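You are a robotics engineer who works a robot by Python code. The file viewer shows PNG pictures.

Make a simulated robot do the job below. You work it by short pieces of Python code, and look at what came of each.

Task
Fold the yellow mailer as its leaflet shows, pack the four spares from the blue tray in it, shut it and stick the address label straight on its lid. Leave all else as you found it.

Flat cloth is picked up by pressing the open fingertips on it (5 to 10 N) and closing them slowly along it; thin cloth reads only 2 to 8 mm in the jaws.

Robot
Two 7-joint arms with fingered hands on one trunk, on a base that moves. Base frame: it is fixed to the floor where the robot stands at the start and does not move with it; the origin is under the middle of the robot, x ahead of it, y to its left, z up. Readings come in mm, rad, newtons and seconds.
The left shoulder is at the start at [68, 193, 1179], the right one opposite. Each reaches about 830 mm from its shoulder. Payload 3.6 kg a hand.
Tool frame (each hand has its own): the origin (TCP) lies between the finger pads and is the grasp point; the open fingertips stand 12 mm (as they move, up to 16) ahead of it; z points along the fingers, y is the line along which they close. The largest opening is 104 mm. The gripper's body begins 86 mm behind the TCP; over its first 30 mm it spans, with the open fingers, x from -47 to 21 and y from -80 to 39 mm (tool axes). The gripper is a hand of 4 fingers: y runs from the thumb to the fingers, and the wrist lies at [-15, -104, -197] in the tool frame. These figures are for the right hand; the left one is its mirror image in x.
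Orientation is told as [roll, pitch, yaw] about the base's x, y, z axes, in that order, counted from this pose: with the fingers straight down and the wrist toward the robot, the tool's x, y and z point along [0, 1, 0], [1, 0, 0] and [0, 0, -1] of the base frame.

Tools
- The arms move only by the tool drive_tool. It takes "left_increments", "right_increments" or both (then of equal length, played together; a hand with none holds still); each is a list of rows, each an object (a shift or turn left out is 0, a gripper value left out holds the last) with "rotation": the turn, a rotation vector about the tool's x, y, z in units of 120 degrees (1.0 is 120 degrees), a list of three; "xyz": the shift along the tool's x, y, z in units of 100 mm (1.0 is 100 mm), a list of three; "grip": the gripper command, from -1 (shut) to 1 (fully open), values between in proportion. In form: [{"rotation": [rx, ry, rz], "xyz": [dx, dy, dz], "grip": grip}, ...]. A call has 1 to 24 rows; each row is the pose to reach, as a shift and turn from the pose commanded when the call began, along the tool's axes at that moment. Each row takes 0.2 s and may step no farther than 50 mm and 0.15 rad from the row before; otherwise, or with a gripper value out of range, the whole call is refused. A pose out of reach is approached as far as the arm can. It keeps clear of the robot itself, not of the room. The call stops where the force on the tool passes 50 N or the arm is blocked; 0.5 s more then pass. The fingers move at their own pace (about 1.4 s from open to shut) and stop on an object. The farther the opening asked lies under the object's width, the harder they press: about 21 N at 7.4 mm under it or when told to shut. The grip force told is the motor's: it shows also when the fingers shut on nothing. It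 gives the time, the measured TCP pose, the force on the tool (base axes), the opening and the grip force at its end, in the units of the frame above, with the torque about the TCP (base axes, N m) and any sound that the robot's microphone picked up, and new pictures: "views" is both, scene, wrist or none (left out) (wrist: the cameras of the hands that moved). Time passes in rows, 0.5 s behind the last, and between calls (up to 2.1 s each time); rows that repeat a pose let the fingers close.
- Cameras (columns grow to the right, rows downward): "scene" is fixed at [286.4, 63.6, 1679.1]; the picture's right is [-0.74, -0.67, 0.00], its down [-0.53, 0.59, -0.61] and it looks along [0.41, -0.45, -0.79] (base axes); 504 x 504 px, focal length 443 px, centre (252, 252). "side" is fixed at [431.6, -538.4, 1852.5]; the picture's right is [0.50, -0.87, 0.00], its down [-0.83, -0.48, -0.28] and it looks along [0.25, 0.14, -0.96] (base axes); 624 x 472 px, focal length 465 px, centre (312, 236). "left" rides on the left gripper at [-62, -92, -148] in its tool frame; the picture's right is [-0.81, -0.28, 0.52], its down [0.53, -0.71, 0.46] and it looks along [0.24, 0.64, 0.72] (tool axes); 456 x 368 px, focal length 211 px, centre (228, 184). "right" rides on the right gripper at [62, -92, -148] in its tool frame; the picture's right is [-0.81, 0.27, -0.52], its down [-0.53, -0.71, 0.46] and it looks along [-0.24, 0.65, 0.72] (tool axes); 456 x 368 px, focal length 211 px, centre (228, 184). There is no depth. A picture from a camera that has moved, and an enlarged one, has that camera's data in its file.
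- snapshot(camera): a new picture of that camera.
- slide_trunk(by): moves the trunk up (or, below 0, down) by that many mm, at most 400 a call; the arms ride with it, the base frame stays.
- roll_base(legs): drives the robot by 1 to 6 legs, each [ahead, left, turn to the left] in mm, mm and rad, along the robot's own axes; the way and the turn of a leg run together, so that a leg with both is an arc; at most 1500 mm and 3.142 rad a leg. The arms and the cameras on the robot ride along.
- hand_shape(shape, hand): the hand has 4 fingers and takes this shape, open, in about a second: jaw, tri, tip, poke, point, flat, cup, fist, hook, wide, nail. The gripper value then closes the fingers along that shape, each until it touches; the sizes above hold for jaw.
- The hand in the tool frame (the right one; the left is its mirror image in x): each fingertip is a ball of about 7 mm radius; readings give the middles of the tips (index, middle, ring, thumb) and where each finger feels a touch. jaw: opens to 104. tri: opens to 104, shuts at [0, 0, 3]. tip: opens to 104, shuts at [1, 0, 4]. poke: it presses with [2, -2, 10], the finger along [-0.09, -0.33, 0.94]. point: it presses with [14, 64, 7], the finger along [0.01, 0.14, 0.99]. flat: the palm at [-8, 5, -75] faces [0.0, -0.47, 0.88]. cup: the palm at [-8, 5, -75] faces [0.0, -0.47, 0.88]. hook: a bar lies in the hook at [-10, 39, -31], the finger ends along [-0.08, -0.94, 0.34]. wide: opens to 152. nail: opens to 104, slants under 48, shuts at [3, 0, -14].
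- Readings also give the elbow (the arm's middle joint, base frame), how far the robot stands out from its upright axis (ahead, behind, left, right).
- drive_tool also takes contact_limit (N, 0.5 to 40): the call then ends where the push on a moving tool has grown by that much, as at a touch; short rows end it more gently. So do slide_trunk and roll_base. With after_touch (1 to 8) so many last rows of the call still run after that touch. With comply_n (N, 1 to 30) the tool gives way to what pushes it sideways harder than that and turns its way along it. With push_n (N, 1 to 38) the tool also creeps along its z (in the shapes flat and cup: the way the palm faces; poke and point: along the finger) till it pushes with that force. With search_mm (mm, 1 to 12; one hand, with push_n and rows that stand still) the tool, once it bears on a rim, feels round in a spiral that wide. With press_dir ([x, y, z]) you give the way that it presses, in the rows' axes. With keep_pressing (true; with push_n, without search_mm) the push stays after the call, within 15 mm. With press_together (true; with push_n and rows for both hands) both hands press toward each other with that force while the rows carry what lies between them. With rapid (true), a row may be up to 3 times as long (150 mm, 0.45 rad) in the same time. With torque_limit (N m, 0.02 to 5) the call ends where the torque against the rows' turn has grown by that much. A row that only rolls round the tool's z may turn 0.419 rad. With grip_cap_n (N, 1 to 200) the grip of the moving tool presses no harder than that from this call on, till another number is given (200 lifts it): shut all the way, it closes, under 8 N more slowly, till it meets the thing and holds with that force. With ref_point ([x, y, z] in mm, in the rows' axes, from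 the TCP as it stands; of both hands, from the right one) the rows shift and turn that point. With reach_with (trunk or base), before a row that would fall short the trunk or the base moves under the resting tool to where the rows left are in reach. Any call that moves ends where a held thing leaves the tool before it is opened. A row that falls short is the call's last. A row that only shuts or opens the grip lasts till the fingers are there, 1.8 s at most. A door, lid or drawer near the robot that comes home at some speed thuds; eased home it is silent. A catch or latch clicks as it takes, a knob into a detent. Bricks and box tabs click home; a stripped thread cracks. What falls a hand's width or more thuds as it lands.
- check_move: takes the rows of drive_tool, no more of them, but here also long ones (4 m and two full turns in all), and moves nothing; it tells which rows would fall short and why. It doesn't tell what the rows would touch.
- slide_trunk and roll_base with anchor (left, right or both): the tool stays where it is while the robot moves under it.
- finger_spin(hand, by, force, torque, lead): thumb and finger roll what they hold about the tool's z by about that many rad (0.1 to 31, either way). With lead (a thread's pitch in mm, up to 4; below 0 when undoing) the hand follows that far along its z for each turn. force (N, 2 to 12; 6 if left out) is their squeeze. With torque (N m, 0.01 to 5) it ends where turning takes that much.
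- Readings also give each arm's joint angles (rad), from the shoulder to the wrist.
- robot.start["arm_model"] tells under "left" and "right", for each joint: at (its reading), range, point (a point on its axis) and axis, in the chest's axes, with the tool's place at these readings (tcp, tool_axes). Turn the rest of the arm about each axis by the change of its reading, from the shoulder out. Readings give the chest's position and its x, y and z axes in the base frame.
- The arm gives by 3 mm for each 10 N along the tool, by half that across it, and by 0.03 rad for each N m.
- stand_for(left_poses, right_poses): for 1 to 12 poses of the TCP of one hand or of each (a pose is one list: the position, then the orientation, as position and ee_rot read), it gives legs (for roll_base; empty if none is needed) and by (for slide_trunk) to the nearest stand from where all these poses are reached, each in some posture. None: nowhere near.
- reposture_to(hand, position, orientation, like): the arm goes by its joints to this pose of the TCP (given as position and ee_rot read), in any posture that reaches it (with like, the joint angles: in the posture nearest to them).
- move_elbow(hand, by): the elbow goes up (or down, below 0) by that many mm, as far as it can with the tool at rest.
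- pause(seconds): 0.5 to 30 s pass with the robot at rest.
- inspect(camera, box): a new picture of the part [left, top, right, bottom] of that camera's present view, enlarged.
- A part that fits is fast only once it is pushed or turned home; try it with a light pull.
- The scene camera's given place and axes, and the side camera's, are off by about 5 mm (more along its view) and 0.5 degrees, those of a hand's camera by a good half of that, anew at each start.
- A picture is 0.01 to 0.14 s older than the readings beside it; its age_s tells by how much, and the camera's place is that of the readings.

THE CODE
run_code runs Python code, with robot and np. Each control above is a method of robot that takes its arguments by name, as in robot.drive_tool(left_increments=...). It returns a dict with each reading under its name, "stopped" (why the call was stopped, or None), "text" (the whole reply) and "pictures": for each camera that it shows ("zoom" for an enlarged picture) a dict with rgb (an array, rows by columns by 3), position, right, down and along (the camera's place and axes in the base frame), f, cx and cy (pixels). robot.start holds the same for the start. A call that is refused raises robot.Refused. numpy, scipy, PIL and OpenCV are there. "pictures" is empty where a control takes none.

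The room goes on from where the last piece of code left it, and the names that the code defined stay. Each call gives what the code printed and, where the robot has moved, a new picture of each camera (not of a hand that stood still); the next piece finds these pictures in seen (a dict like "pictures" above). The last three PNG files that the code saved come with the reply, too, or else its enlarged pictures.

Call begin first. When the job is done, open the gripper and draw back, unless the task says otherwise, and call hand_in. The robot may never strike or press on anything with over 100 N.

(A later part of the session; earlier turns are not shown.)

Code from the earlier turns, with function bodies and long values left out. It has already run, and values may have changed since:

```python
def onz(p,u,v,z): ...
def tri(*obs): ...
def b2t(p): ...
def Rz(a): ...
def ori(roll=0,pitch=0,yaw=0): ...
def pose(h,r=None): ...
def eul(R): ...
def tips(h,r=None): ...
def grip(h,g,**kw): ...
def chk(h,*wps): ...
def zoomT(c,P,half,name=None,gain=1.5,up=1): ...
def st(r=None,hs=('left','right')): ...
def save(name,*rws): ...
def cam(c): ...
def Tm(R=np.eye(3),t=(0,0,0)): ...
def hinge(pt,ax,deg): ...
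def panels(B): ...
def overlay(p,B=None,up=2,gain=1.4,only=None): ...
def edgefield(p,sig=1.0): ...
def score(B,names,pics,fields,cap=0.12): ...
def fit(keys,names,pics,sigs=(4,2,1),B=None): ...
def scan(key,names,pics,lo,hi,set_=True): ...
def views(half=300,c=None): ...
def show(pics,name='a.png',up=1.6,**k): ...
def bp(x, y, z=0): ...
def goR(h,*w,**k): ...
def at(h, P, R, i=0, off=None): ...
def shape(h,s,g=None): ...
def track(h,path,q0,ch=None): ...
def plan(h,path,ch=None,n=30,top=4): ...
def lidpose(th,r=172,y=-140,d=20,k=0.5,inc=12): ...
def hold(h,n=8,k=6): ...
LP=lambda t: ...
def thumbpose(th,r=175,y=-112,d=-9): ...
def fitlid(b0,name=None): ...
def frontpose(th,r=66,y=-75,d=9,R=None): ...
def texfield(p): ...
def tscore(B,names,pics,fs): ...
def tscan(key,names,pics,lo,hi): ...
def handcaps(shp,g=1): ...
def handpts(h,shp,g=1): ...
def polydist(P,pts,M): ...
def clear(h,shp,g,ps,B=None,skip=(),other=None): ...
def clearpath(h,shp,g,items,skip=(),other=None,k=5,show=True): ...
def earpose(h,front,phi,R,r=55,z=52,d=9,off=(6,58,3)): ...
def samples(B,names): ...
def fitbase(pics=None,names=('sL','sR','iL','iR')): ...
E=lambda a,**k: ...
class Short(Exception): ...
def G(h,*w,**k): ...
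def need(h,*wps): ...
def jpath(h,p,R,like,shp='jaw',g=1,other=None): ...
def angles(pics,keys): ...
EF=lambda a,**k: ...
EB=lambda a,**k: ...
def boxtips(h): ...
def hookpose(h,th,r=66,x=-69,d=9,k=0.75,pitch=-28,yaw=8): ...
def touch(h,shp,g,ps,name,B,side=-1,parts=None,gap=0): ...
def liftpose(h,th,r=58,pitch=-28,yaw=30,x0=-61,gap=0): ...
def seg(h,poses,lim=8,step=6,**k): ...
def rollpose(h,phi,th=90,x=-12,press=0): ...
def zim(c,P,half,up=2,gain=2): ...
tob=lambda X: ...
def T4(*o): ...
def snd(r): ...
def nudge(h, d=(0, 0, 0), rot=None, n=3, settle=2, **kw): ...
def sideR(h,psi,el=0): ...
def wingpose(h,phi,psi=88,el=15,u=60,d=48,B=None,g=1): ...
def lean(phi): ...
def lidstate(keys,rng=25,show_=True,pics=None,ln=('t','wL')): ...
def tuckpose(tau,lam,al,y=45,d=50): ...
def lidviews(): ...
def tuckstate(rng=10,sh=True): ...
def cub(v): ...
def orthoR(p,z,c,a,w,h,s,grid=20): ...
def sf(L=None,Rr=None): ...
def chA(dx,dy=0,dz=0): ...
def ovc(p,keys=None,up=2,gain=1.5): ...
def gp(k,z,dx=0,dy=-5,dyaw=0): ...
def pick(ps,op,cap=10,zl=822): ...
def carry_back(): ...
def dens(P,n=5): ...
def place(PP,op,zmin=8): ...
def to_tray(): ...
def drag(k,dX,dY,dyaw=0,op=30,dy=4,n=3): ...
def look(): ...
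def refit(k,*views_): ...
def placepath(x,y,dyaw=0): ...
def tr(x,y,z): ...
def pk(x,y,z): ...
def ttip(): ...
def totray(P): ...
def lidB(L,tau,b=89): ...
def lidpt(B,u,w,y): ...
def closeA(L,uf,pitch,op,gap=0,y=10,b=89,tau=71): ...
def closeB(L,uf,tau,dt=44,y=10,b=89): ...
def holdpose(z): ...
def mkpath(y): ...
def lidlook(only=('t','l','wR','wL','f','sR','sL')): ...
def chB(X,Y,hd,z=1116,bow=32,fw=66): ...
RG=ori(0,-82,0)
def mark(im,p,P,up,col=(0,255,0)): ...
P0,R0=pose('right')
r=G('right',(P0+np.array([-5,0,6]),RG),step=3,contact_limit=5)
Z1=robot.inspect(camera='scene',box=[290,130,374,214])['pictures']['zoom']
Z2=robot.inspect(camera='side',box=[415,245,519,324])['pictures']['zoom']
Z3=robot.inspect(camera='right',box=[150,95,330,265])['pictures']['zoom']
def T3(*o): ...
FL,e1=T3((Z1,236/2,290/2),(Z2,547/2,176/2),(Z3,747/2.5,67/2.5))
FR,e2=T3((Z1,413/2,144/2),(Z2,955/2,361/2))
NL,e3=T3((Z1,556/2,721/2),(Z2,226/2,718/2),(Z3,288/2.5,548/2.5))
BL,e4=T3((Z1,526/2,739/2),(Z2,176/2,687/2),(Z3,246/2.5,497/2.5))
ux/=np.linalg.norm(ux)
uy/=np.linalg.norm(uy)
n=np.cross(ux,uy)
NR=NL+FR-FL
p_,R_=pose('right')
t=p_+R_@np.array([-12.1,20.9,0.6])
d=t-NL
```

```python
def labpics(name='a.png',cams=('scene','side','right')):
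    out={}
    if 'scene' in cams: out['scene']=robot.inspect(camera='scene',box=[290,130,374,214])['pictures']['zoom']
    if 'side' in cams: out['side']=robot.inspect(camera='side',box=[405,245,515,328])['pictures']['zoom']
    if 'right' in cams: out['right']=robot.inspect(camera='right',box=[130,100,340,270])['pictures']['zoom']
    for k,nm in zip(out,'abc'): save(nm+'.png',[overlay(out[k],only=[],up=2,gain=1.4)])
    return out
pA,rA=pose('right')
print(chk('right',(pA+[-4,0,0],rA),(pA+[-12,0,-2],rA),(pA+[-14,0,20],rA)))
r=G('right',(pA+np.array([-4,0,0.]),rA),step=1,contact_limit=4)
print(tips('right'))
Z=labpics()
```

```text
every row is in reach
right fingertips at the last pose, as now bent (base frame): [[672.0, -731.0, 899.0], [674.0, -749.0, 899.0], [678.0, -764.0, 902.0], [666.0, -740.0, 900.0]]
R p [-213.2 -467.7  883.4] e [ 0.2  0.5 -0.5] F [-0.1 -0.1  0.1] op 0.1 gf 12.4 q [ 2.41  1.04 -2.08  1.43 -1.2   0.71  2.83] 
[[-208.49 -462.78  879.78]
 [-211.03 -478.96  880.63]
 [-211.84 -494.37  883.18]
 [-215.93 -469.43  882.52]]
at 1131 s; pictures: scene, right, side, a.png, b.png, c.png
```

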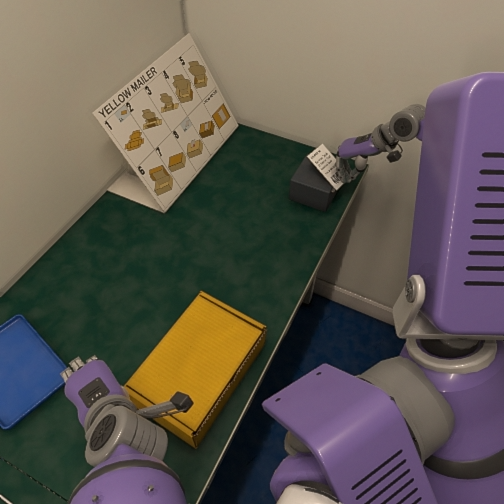

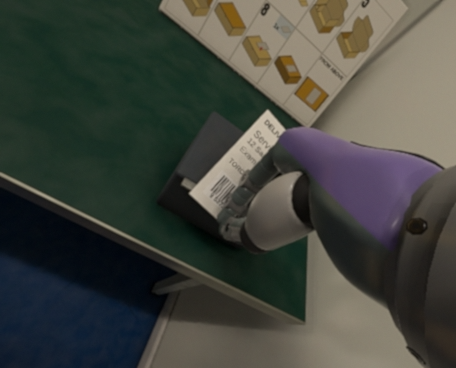

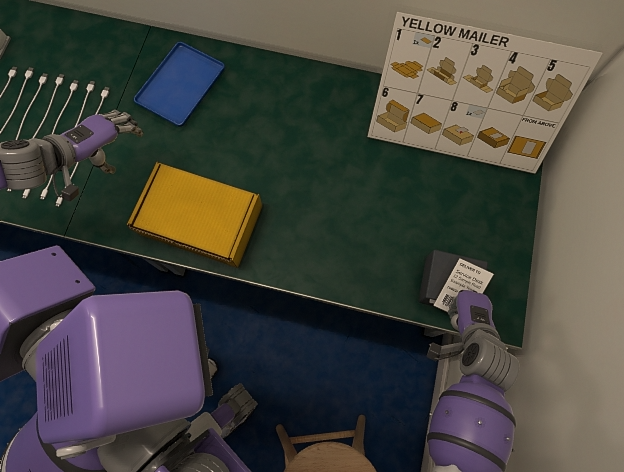

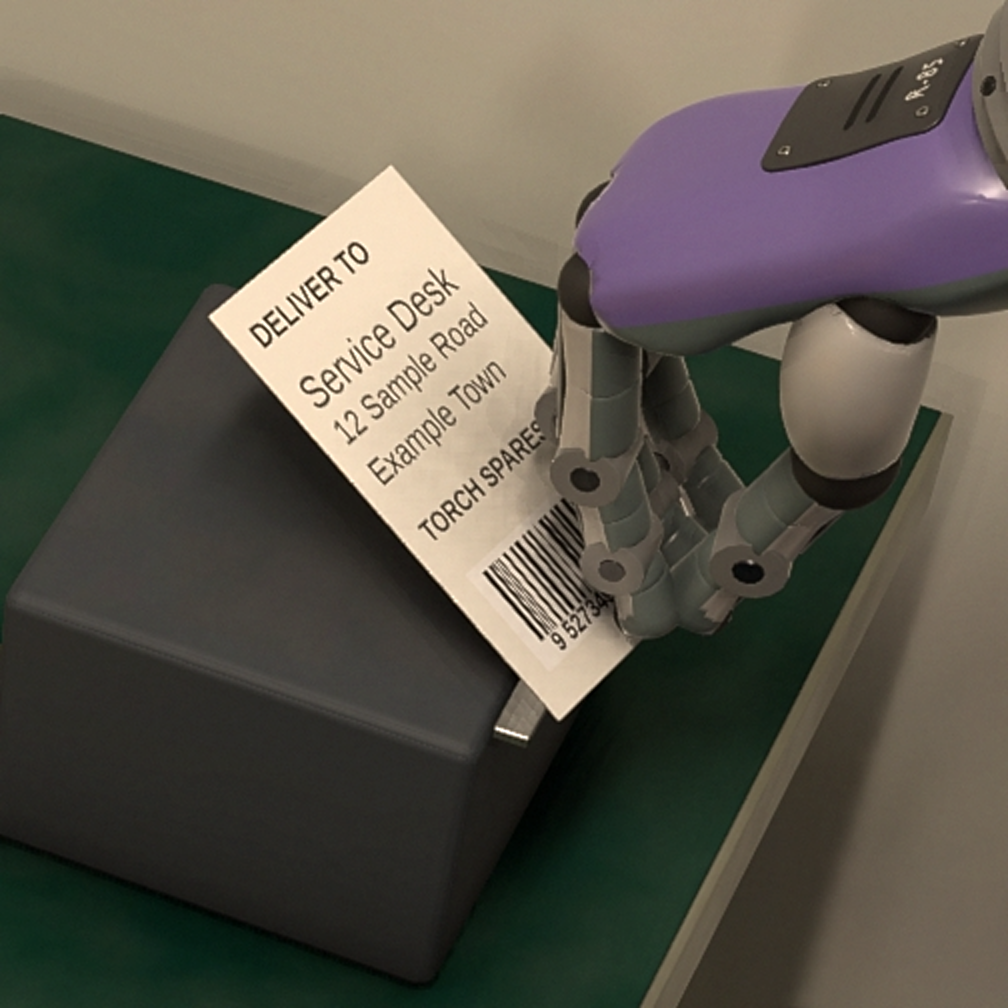

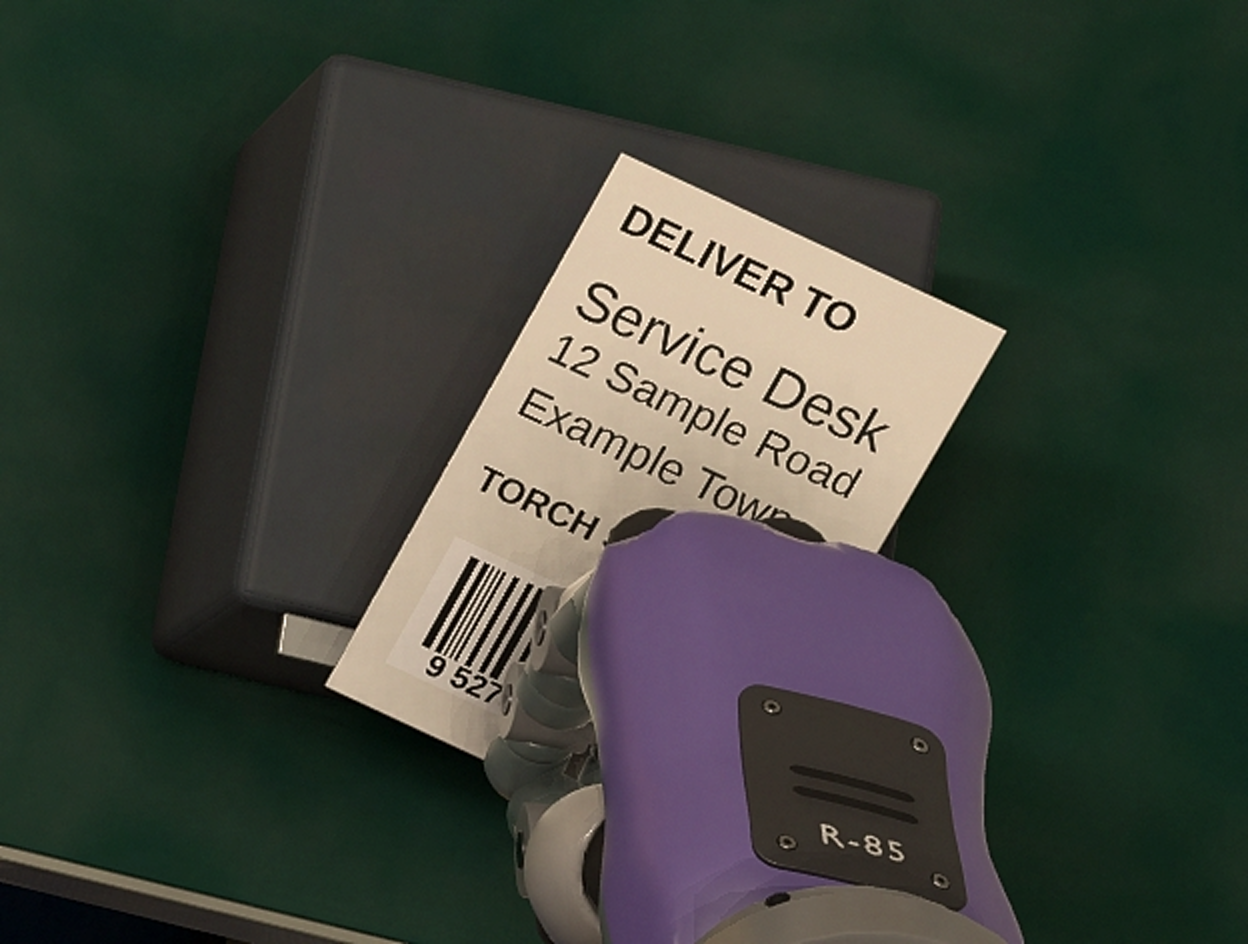

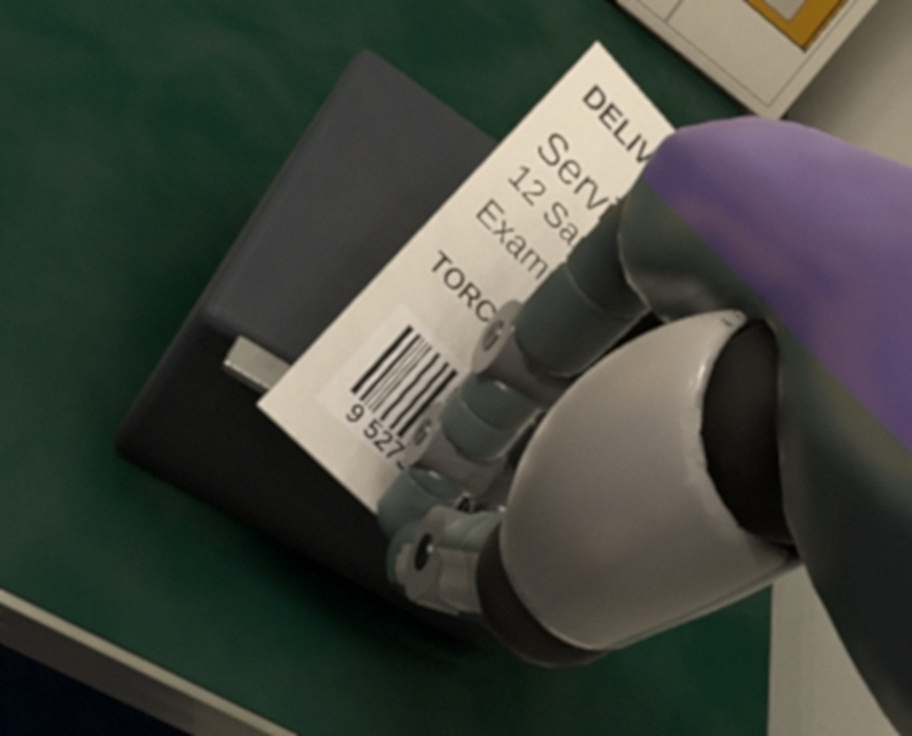

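```python
pA,rA=pose('right')
r=G('right',(pA+np.array([1,0,7.]),rA),step=0.7,contact_limit=4)
print(tips('right'),r.get('heard'))
Z=labpics()
```

```text
R p [-211.  -466.8  888.6] e [ 0.2  0.5 -0.5] F [ 0.   0.1 -0.2] op 0.1 gf 12.2 q [ 2.42  1.04 -2.08  1.43 -1.2   0.72  2.84] 
[[-206.28 -461.95  884.98]
 [-208.82 -478.13  885.83]
 [-209.64 -493.53  888.38]
 [-213.72 -468.59  887.72]] None
at 1134 s; pictures: scene, right, side, a.png, b.png, c.png
```

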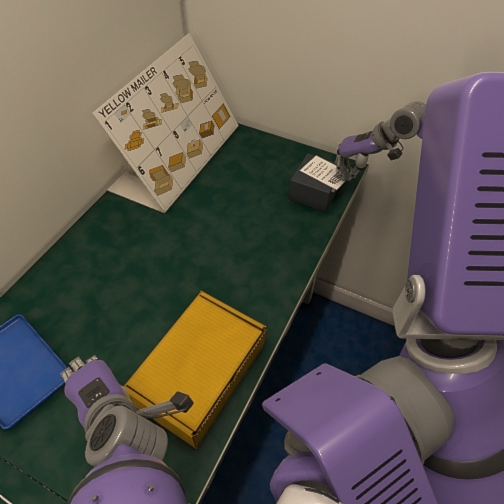

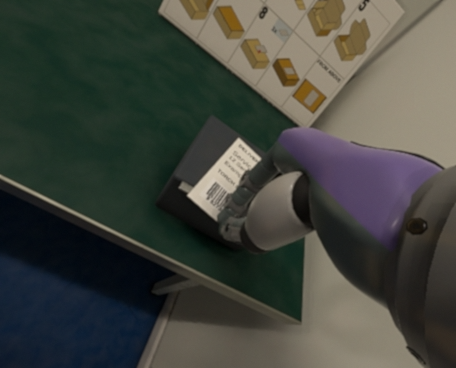

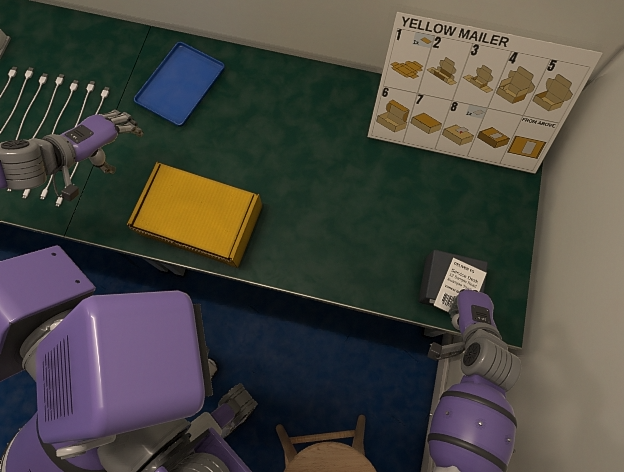

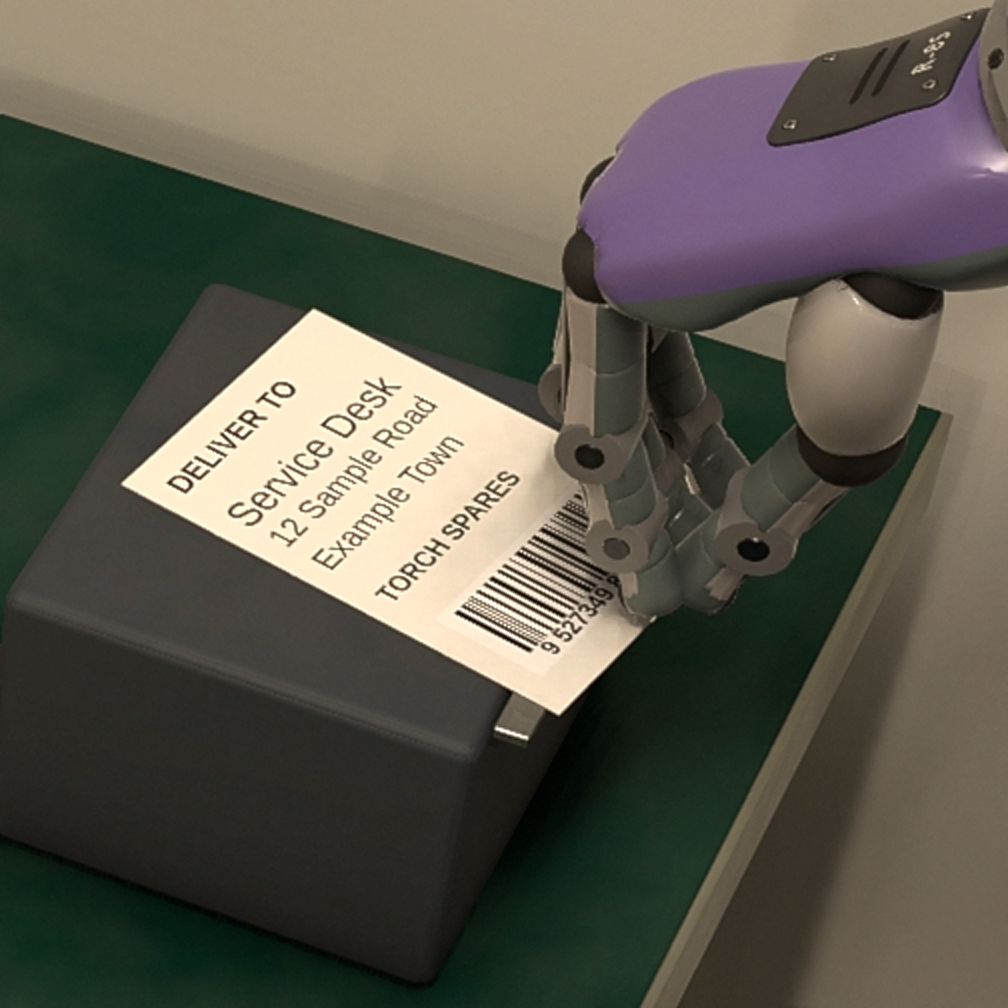

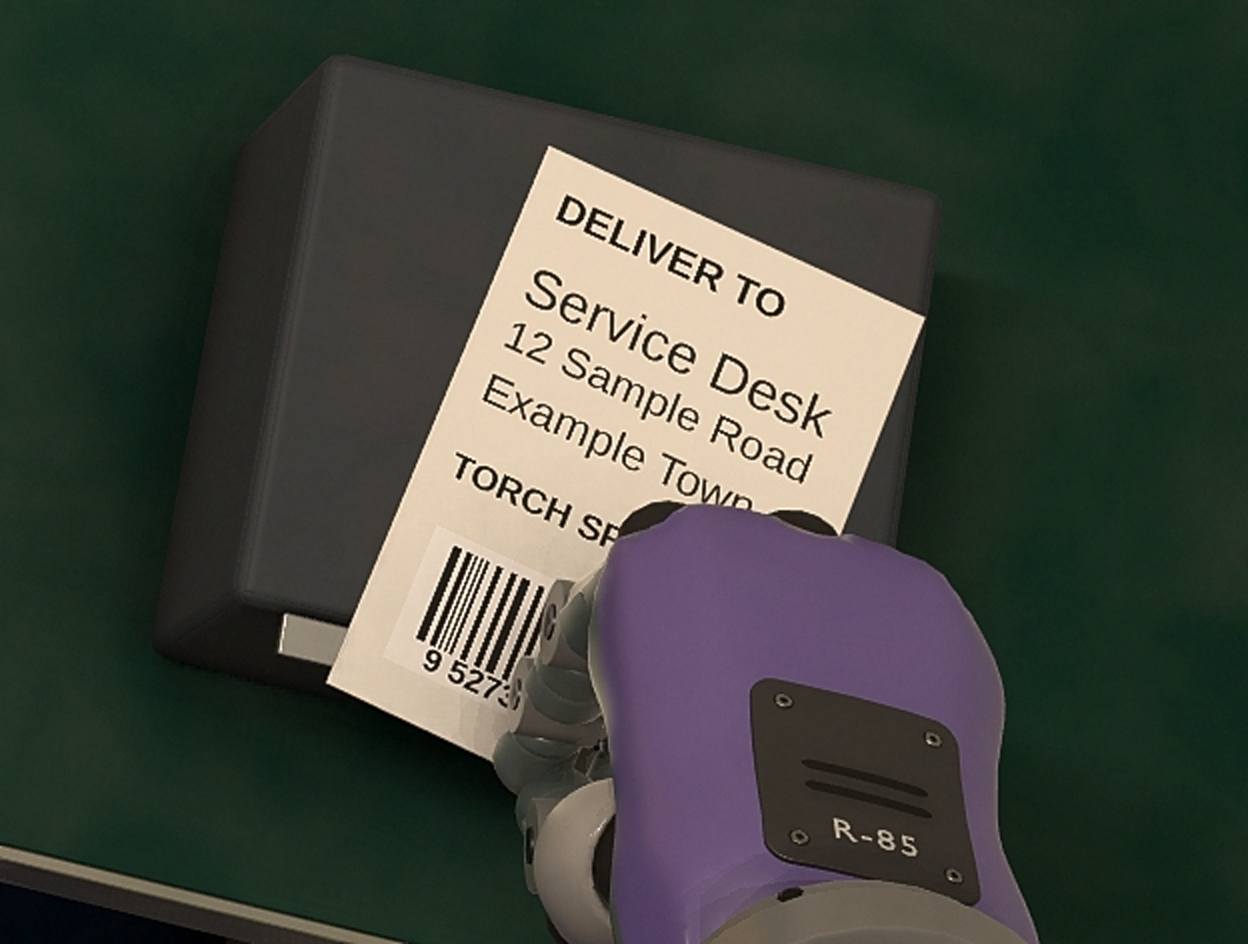

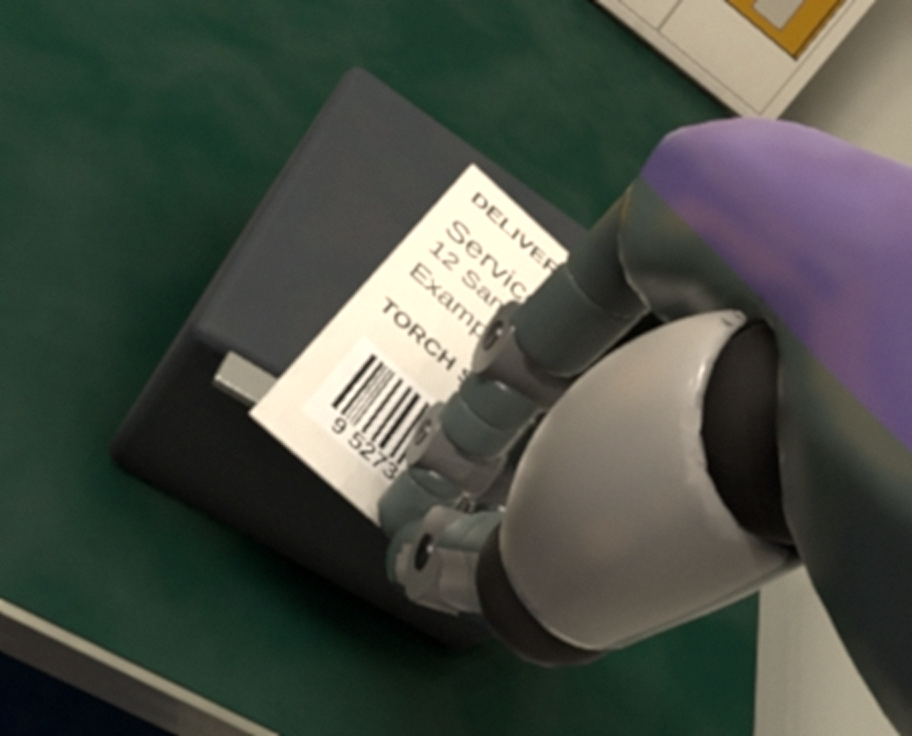

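```python
pA,rA=pose('right')
W=[(pA+[-3,0,25],rA),(np.array([-270,-470,915.]),ori(0,-25,0)),(np.array([-280,-475,895.]),ori(0,-82,0))]
print(chk('right',*W))
```

```text
every row is in reach
right fingertips at the last pose, as now bent (base frame): [[619.0, -756.0, 900.0], [622.0, -772.0, 897.0], [623.0, -788.0, 897.0], [616.0, -763.0, 892.0]]
at 1134 s; pictures: scene, side
```

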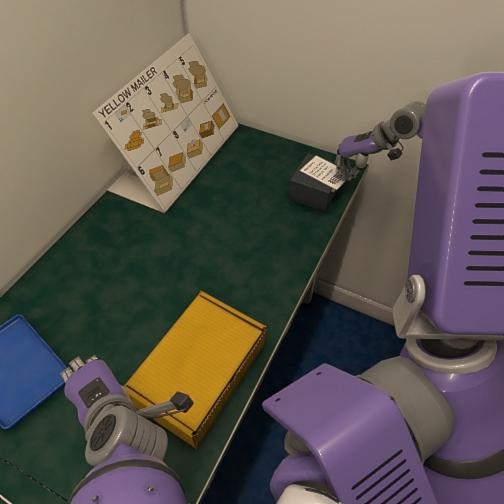

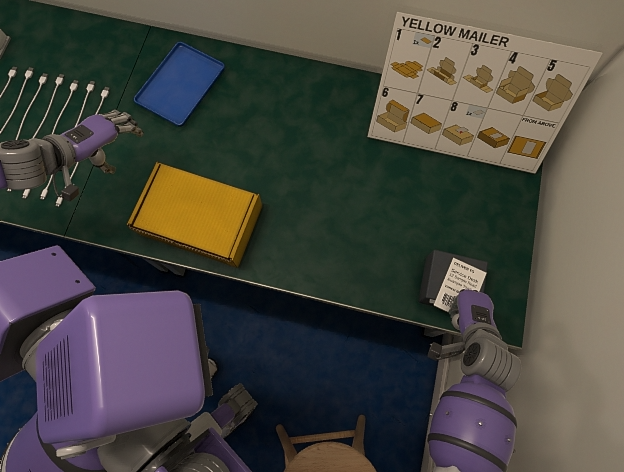

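```python
r=G('right',W[0],step=4,contact_limit=4)
zz=zoomT('scene',(-170,-470,876),90)
save('a.png',[overlay(zz,only=[],up=1.4,gain=1.3)])
```

```text
R p [-214.1 -468.4  912.3] e [ 0.2  0.5 -0.6] F [-0.2 -0.1 -0.3] op 0.1 gf 11.9 q [ 2.47  1.06 -2.06  1.44 -1.21  0.78  2.86]
at 1136 s; pictures: scene, right, side, a.png
```

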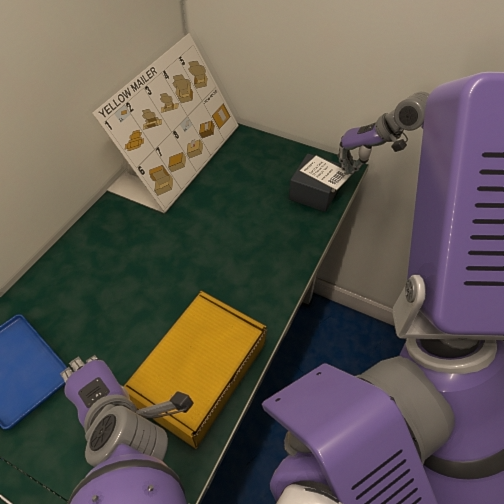

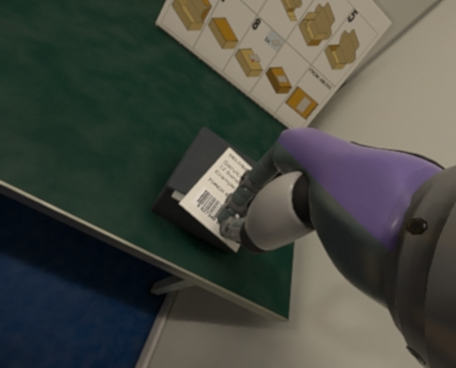

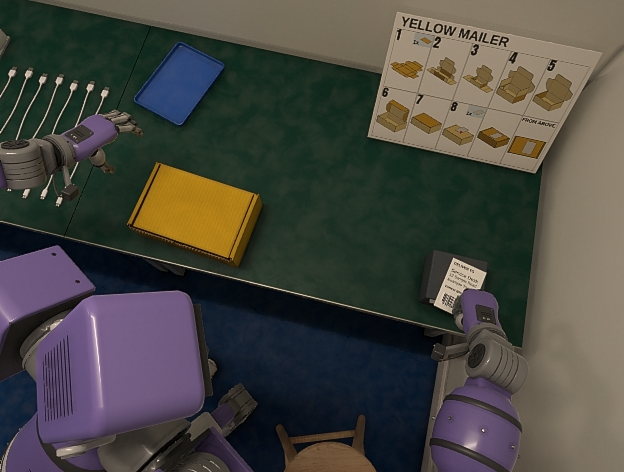

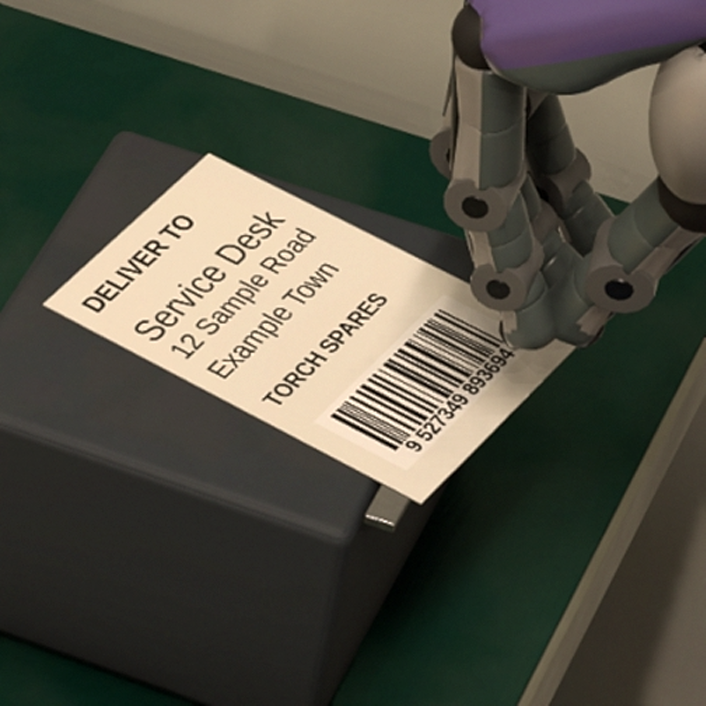

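```python
r=G('right',W[1],W[2],step=12,rstep=0.08,contact_limit=8)
r=grip('right',-0.4)
Z=labpics()
```

```text
R p [-279.8 -475.7  897.2] e [ -1.  -82.1   0.9] F [-0.3  0.2 -0. ] op 0.1 gf 12.5 q [ 1.51  1.23 -1.77  1.32  1.18  1.37  0.29] 
R p [-279.7 -475.8  897. ] e [ -0.9 -82.    0.8] F [-0.1 -0.  -0.2] op 30.8 gf 0.0 q [ 1.51  1.23 -1.77  1.32  1.18  1.37  0.29]
at 1142 s; pictures: scene, right, side, a.png, b.png, c.png
```

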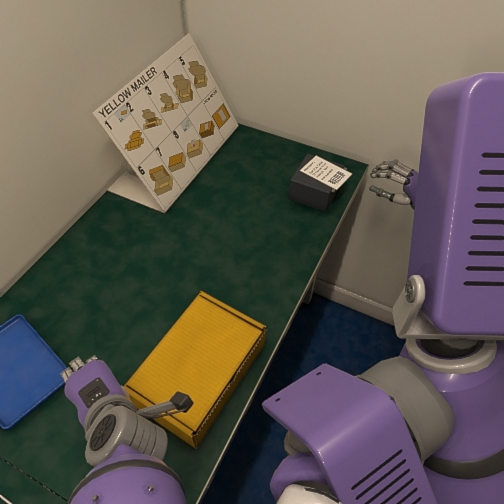

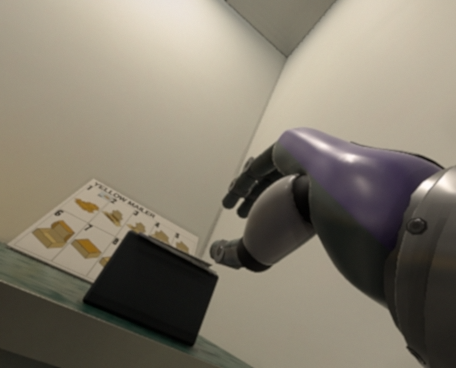

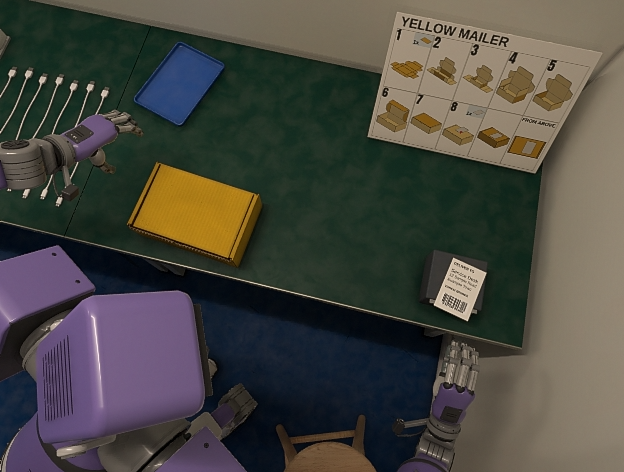

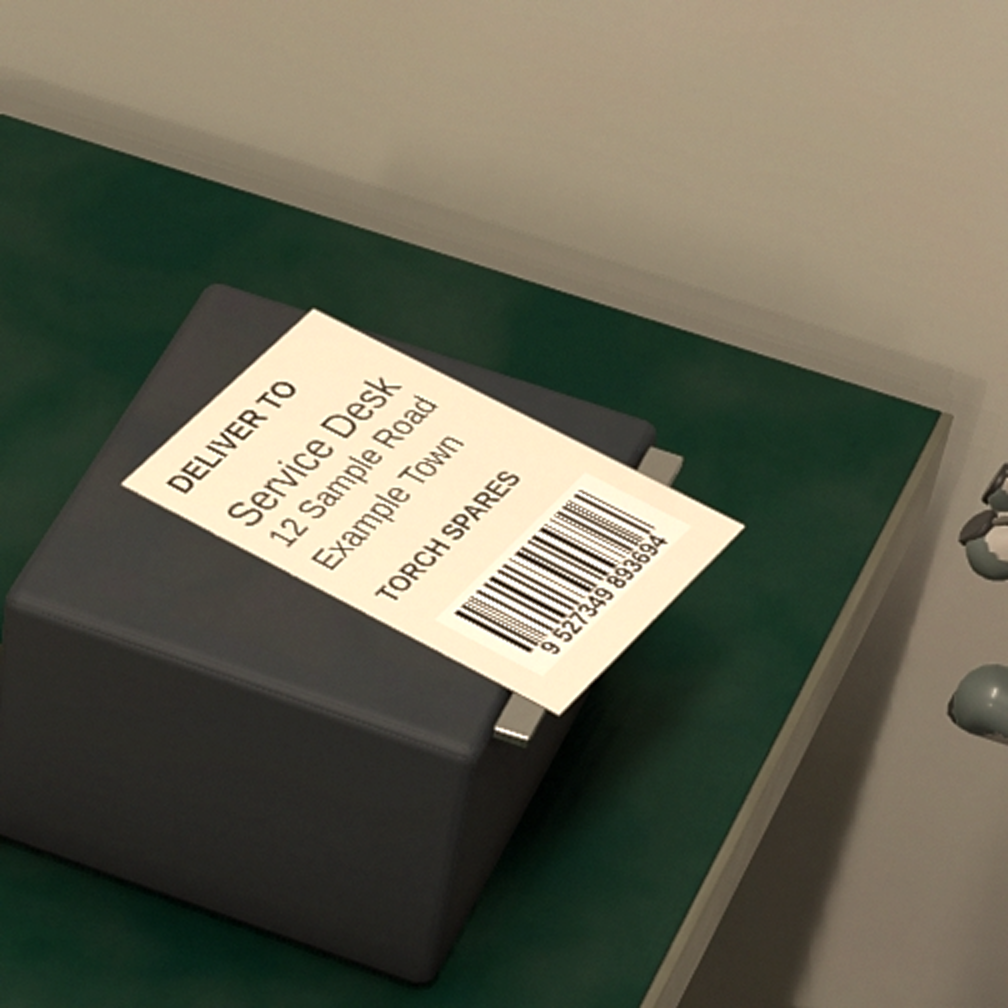

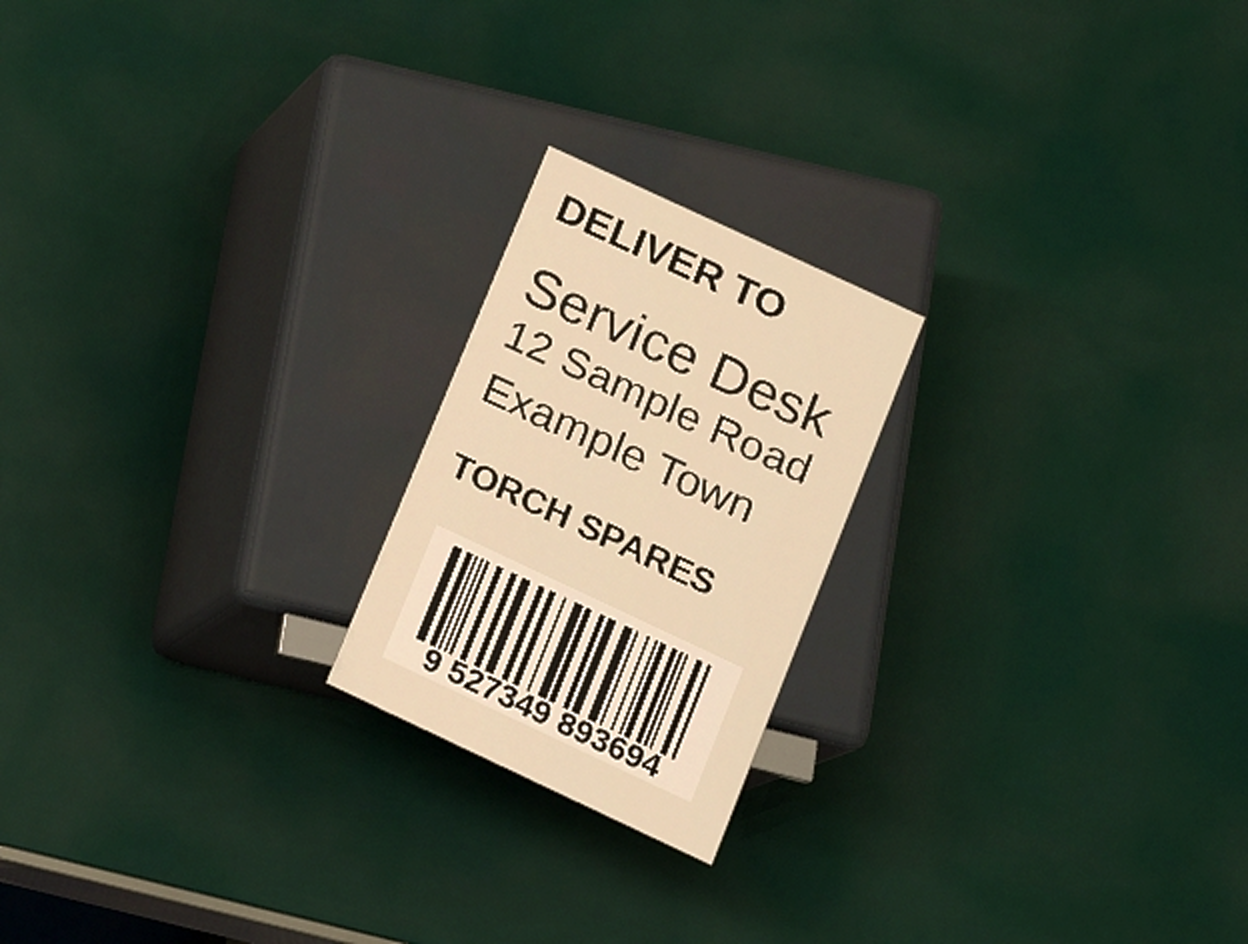

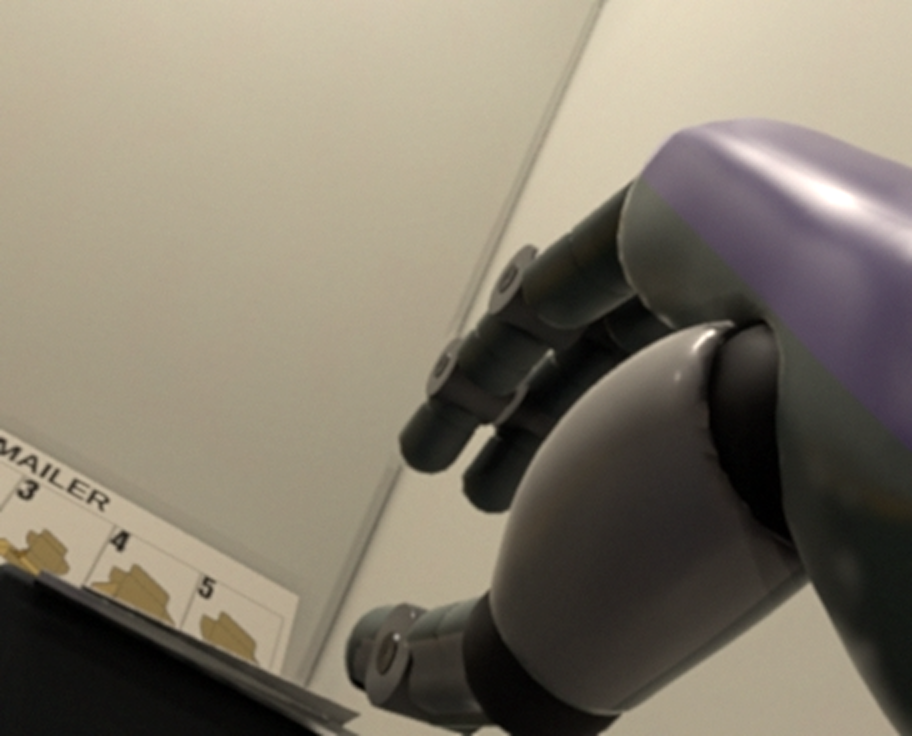

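```python
A,B=Z['scene'],Z['side']
pts={'FL':((121,484),(548,146)),'FR':((314,309),(923,318)),'NL':((558,714),(326,683)),'NR':((746,526),(712,864)),'barL':((526,739),(278,652)),'barR':((684,455),(813,778))}
Q={}
for k,(a,b) in pts.items():
    X,e=T3((A,a[0]/2,a[1]/2),(B,b[0]/2,b[1]/2)); Q[k]=X; print(k,X.round(1),e, b2t(onz(B,b[0]/2,b[1]/2,877)).round(1), b2t(onz(A,a[0]/2,a[1]/2,877)).round(1))
ux=(Q['FL']+Q['FR']-Q['NL']-Q['NR'])/2; print(np.linalg.norm(ux),np.degrees(np.arctan2(ux[1],ux[0])))
uy=(Q['FL']-Q['FR']+Q['NL']-Q['NR'])/2; print(np.linalg.norm(uy),np.degrees(np.arctan2(-uy[0],uy[1])))
```

```text
FL [ -89.9 -448.   879.6] [1.4, 1.4] [ -90.5 -448.6  877. ] [ -87.5 -451.1  877. ]
FR [-106.2 -521.5  880.2] [1.0, 1.0] [-106.2 -522.5  877. ] [-104.1 -525.5  877. ]
NL [-200.5 -425.1  877.5] [1.2, 1.2] [-201.6 -425.2  877. ] [-199.2 -425.8  877. ]
NR [-216.7 -499.3  877.7] [0.4, 0.4] [-217.  -499.5  877. ] [-216.2 -500.1  877. ]
barL [-196.9 -415.7  876.7] [1.2, 1.2] [-198.1 -415.6  877. ] [-195.7 -415.6  877. ]
barR [-196.9 -514.7  878.2] [0.3, 0.3] [-197.  -515.1  877. ] [-196.3 -516.2  877. ]
112.907309686432 -11.522618739140121
75.5989531605302 -12.437204795068249
at 1142 s; pictures: none, as the robot has not moved
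```

```python
RG2=ori(0,-82,-12); PG2=np.array([-207,-481,877.3]); dirx=Rz(-12)@np.array([1,0,0.])
W=[(PG2-55*dirx,RG2),(PG2-20*dirx,RG2)]
print(chk('right',*W,(PG2,RG2),(PG2+[-40,5,40],RG2)))
r=G('right',*W,step=10,contact_limit=4)
print(tips('right'))
p=robot.inspect(camera='right',box=[130,170,290,300])['pictures']['zoom']
im=overlay(p,only=[],up=2,gain=2)
for k in ('NL','NR','barL','barR'): mark(im,p,Q[k],2)
save('a.png',[im])
```

```text
every row is in reach
right fingertips at the last pose, as now bent (base frame): [[653.0, -745.0, 939.0], [655.0, -762.0, 939.0], [652.0, -778.0, 940.0], [647.0, -752.0, 894.0]]
R p [-225.  -475.5  877.9] e [  0.4 -82.2 -12.4] F [-0.1 -0.1  0.1] op 30.6 gf 0.1 q [ 1.45  1.1  -1.68  1.35  1.39  1.27 -0.  ] 
[[-216.23 -470.6   899.69]
 [-220.16 -488.17  899.8 ]
 [-227.24 -502.4   901.13]
 [-225.41 -475.04  854.05]]
at 1146 s; pictures: scene, right, side, a.png
```

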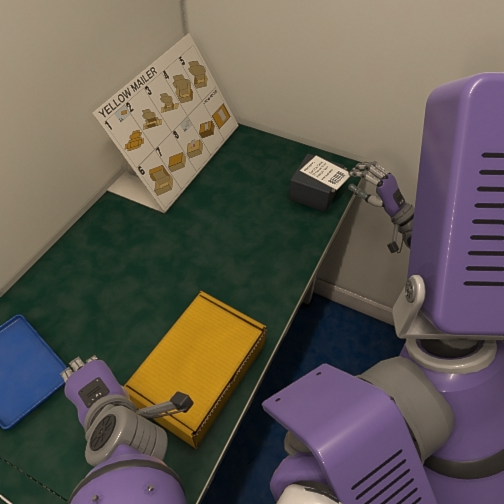

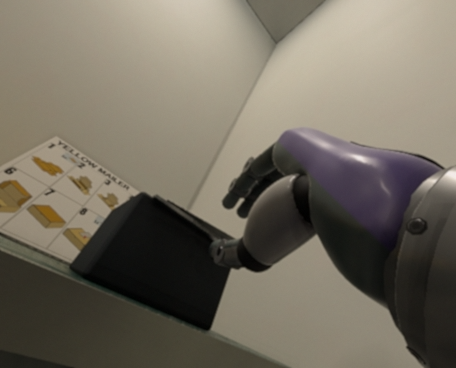

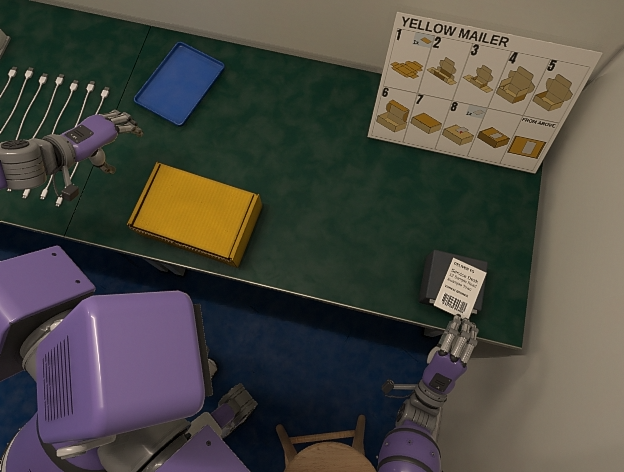

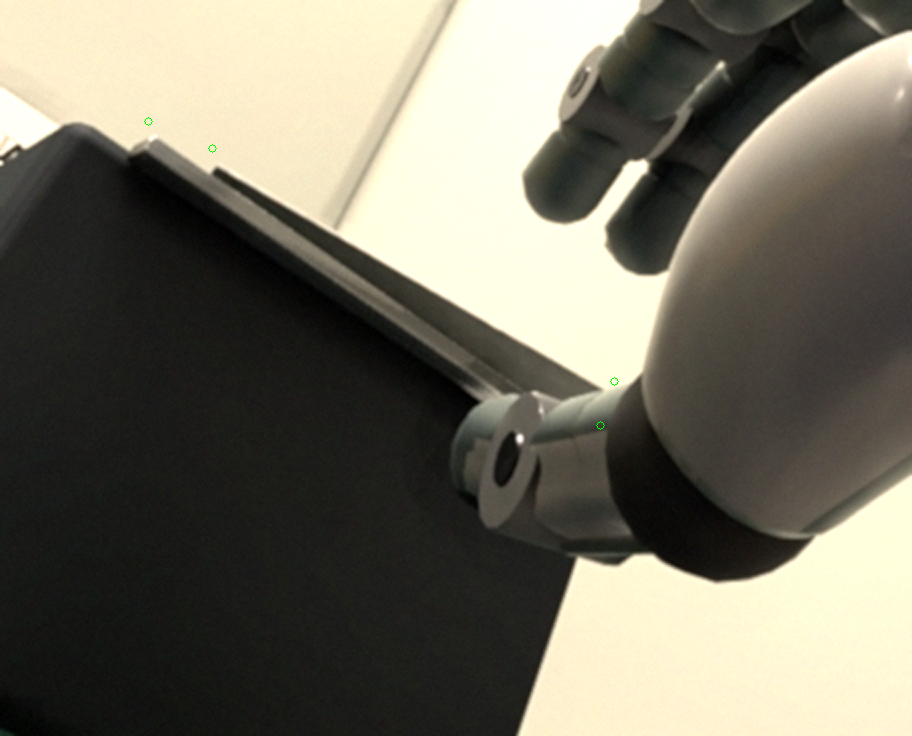

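```python
r=G('right',(PG2+[0,0,-0.7],RG2),step=4,contact_limit=3)
print(r['stopped']); print(tips('right'))
r=grip('right',-1,grip_cap_n=10)
print(tips('right'))
Z=labpics()
```

```text
R p [-209.4 -480.3  875.1] e [  0.4 -82.2 -12.4] F [-0.1 -0.4  0.3] op 30.6 gf 0.0 q [ 1.49  1.05 -1.72  1.28  1.41  1.27  0.01] 
None
[[-200.65 -475.4   896.89]
 [-204.58 -492.96  897.  ]
 [-211.66 -507.2   898.33]
 [-209.82 -479.84  851.25]]
R p [-209.4 -480.4  875.1] e [  0.3 -82.3 -12.3] F [-0.   0.   0.4] op 0.0 gf 10.2 q [ 1.49  1.05 -1.72  1.28  1.41  1.27  0.01] {'touch': [[5.9, 0.6, 5.0], [-11.1, -1.0, 4.2], None, [-0.7, -1.4, 0.5]]}
[[-203.45 -474.98  880.02]
 [-207.49 -492.52  880.65]
 [-214.46 -506.58  875.72]
 [-208.63 -480.62  869.14]]
at 1149 s; pictures: scene, right, side, a.png, b.png, c.png
```

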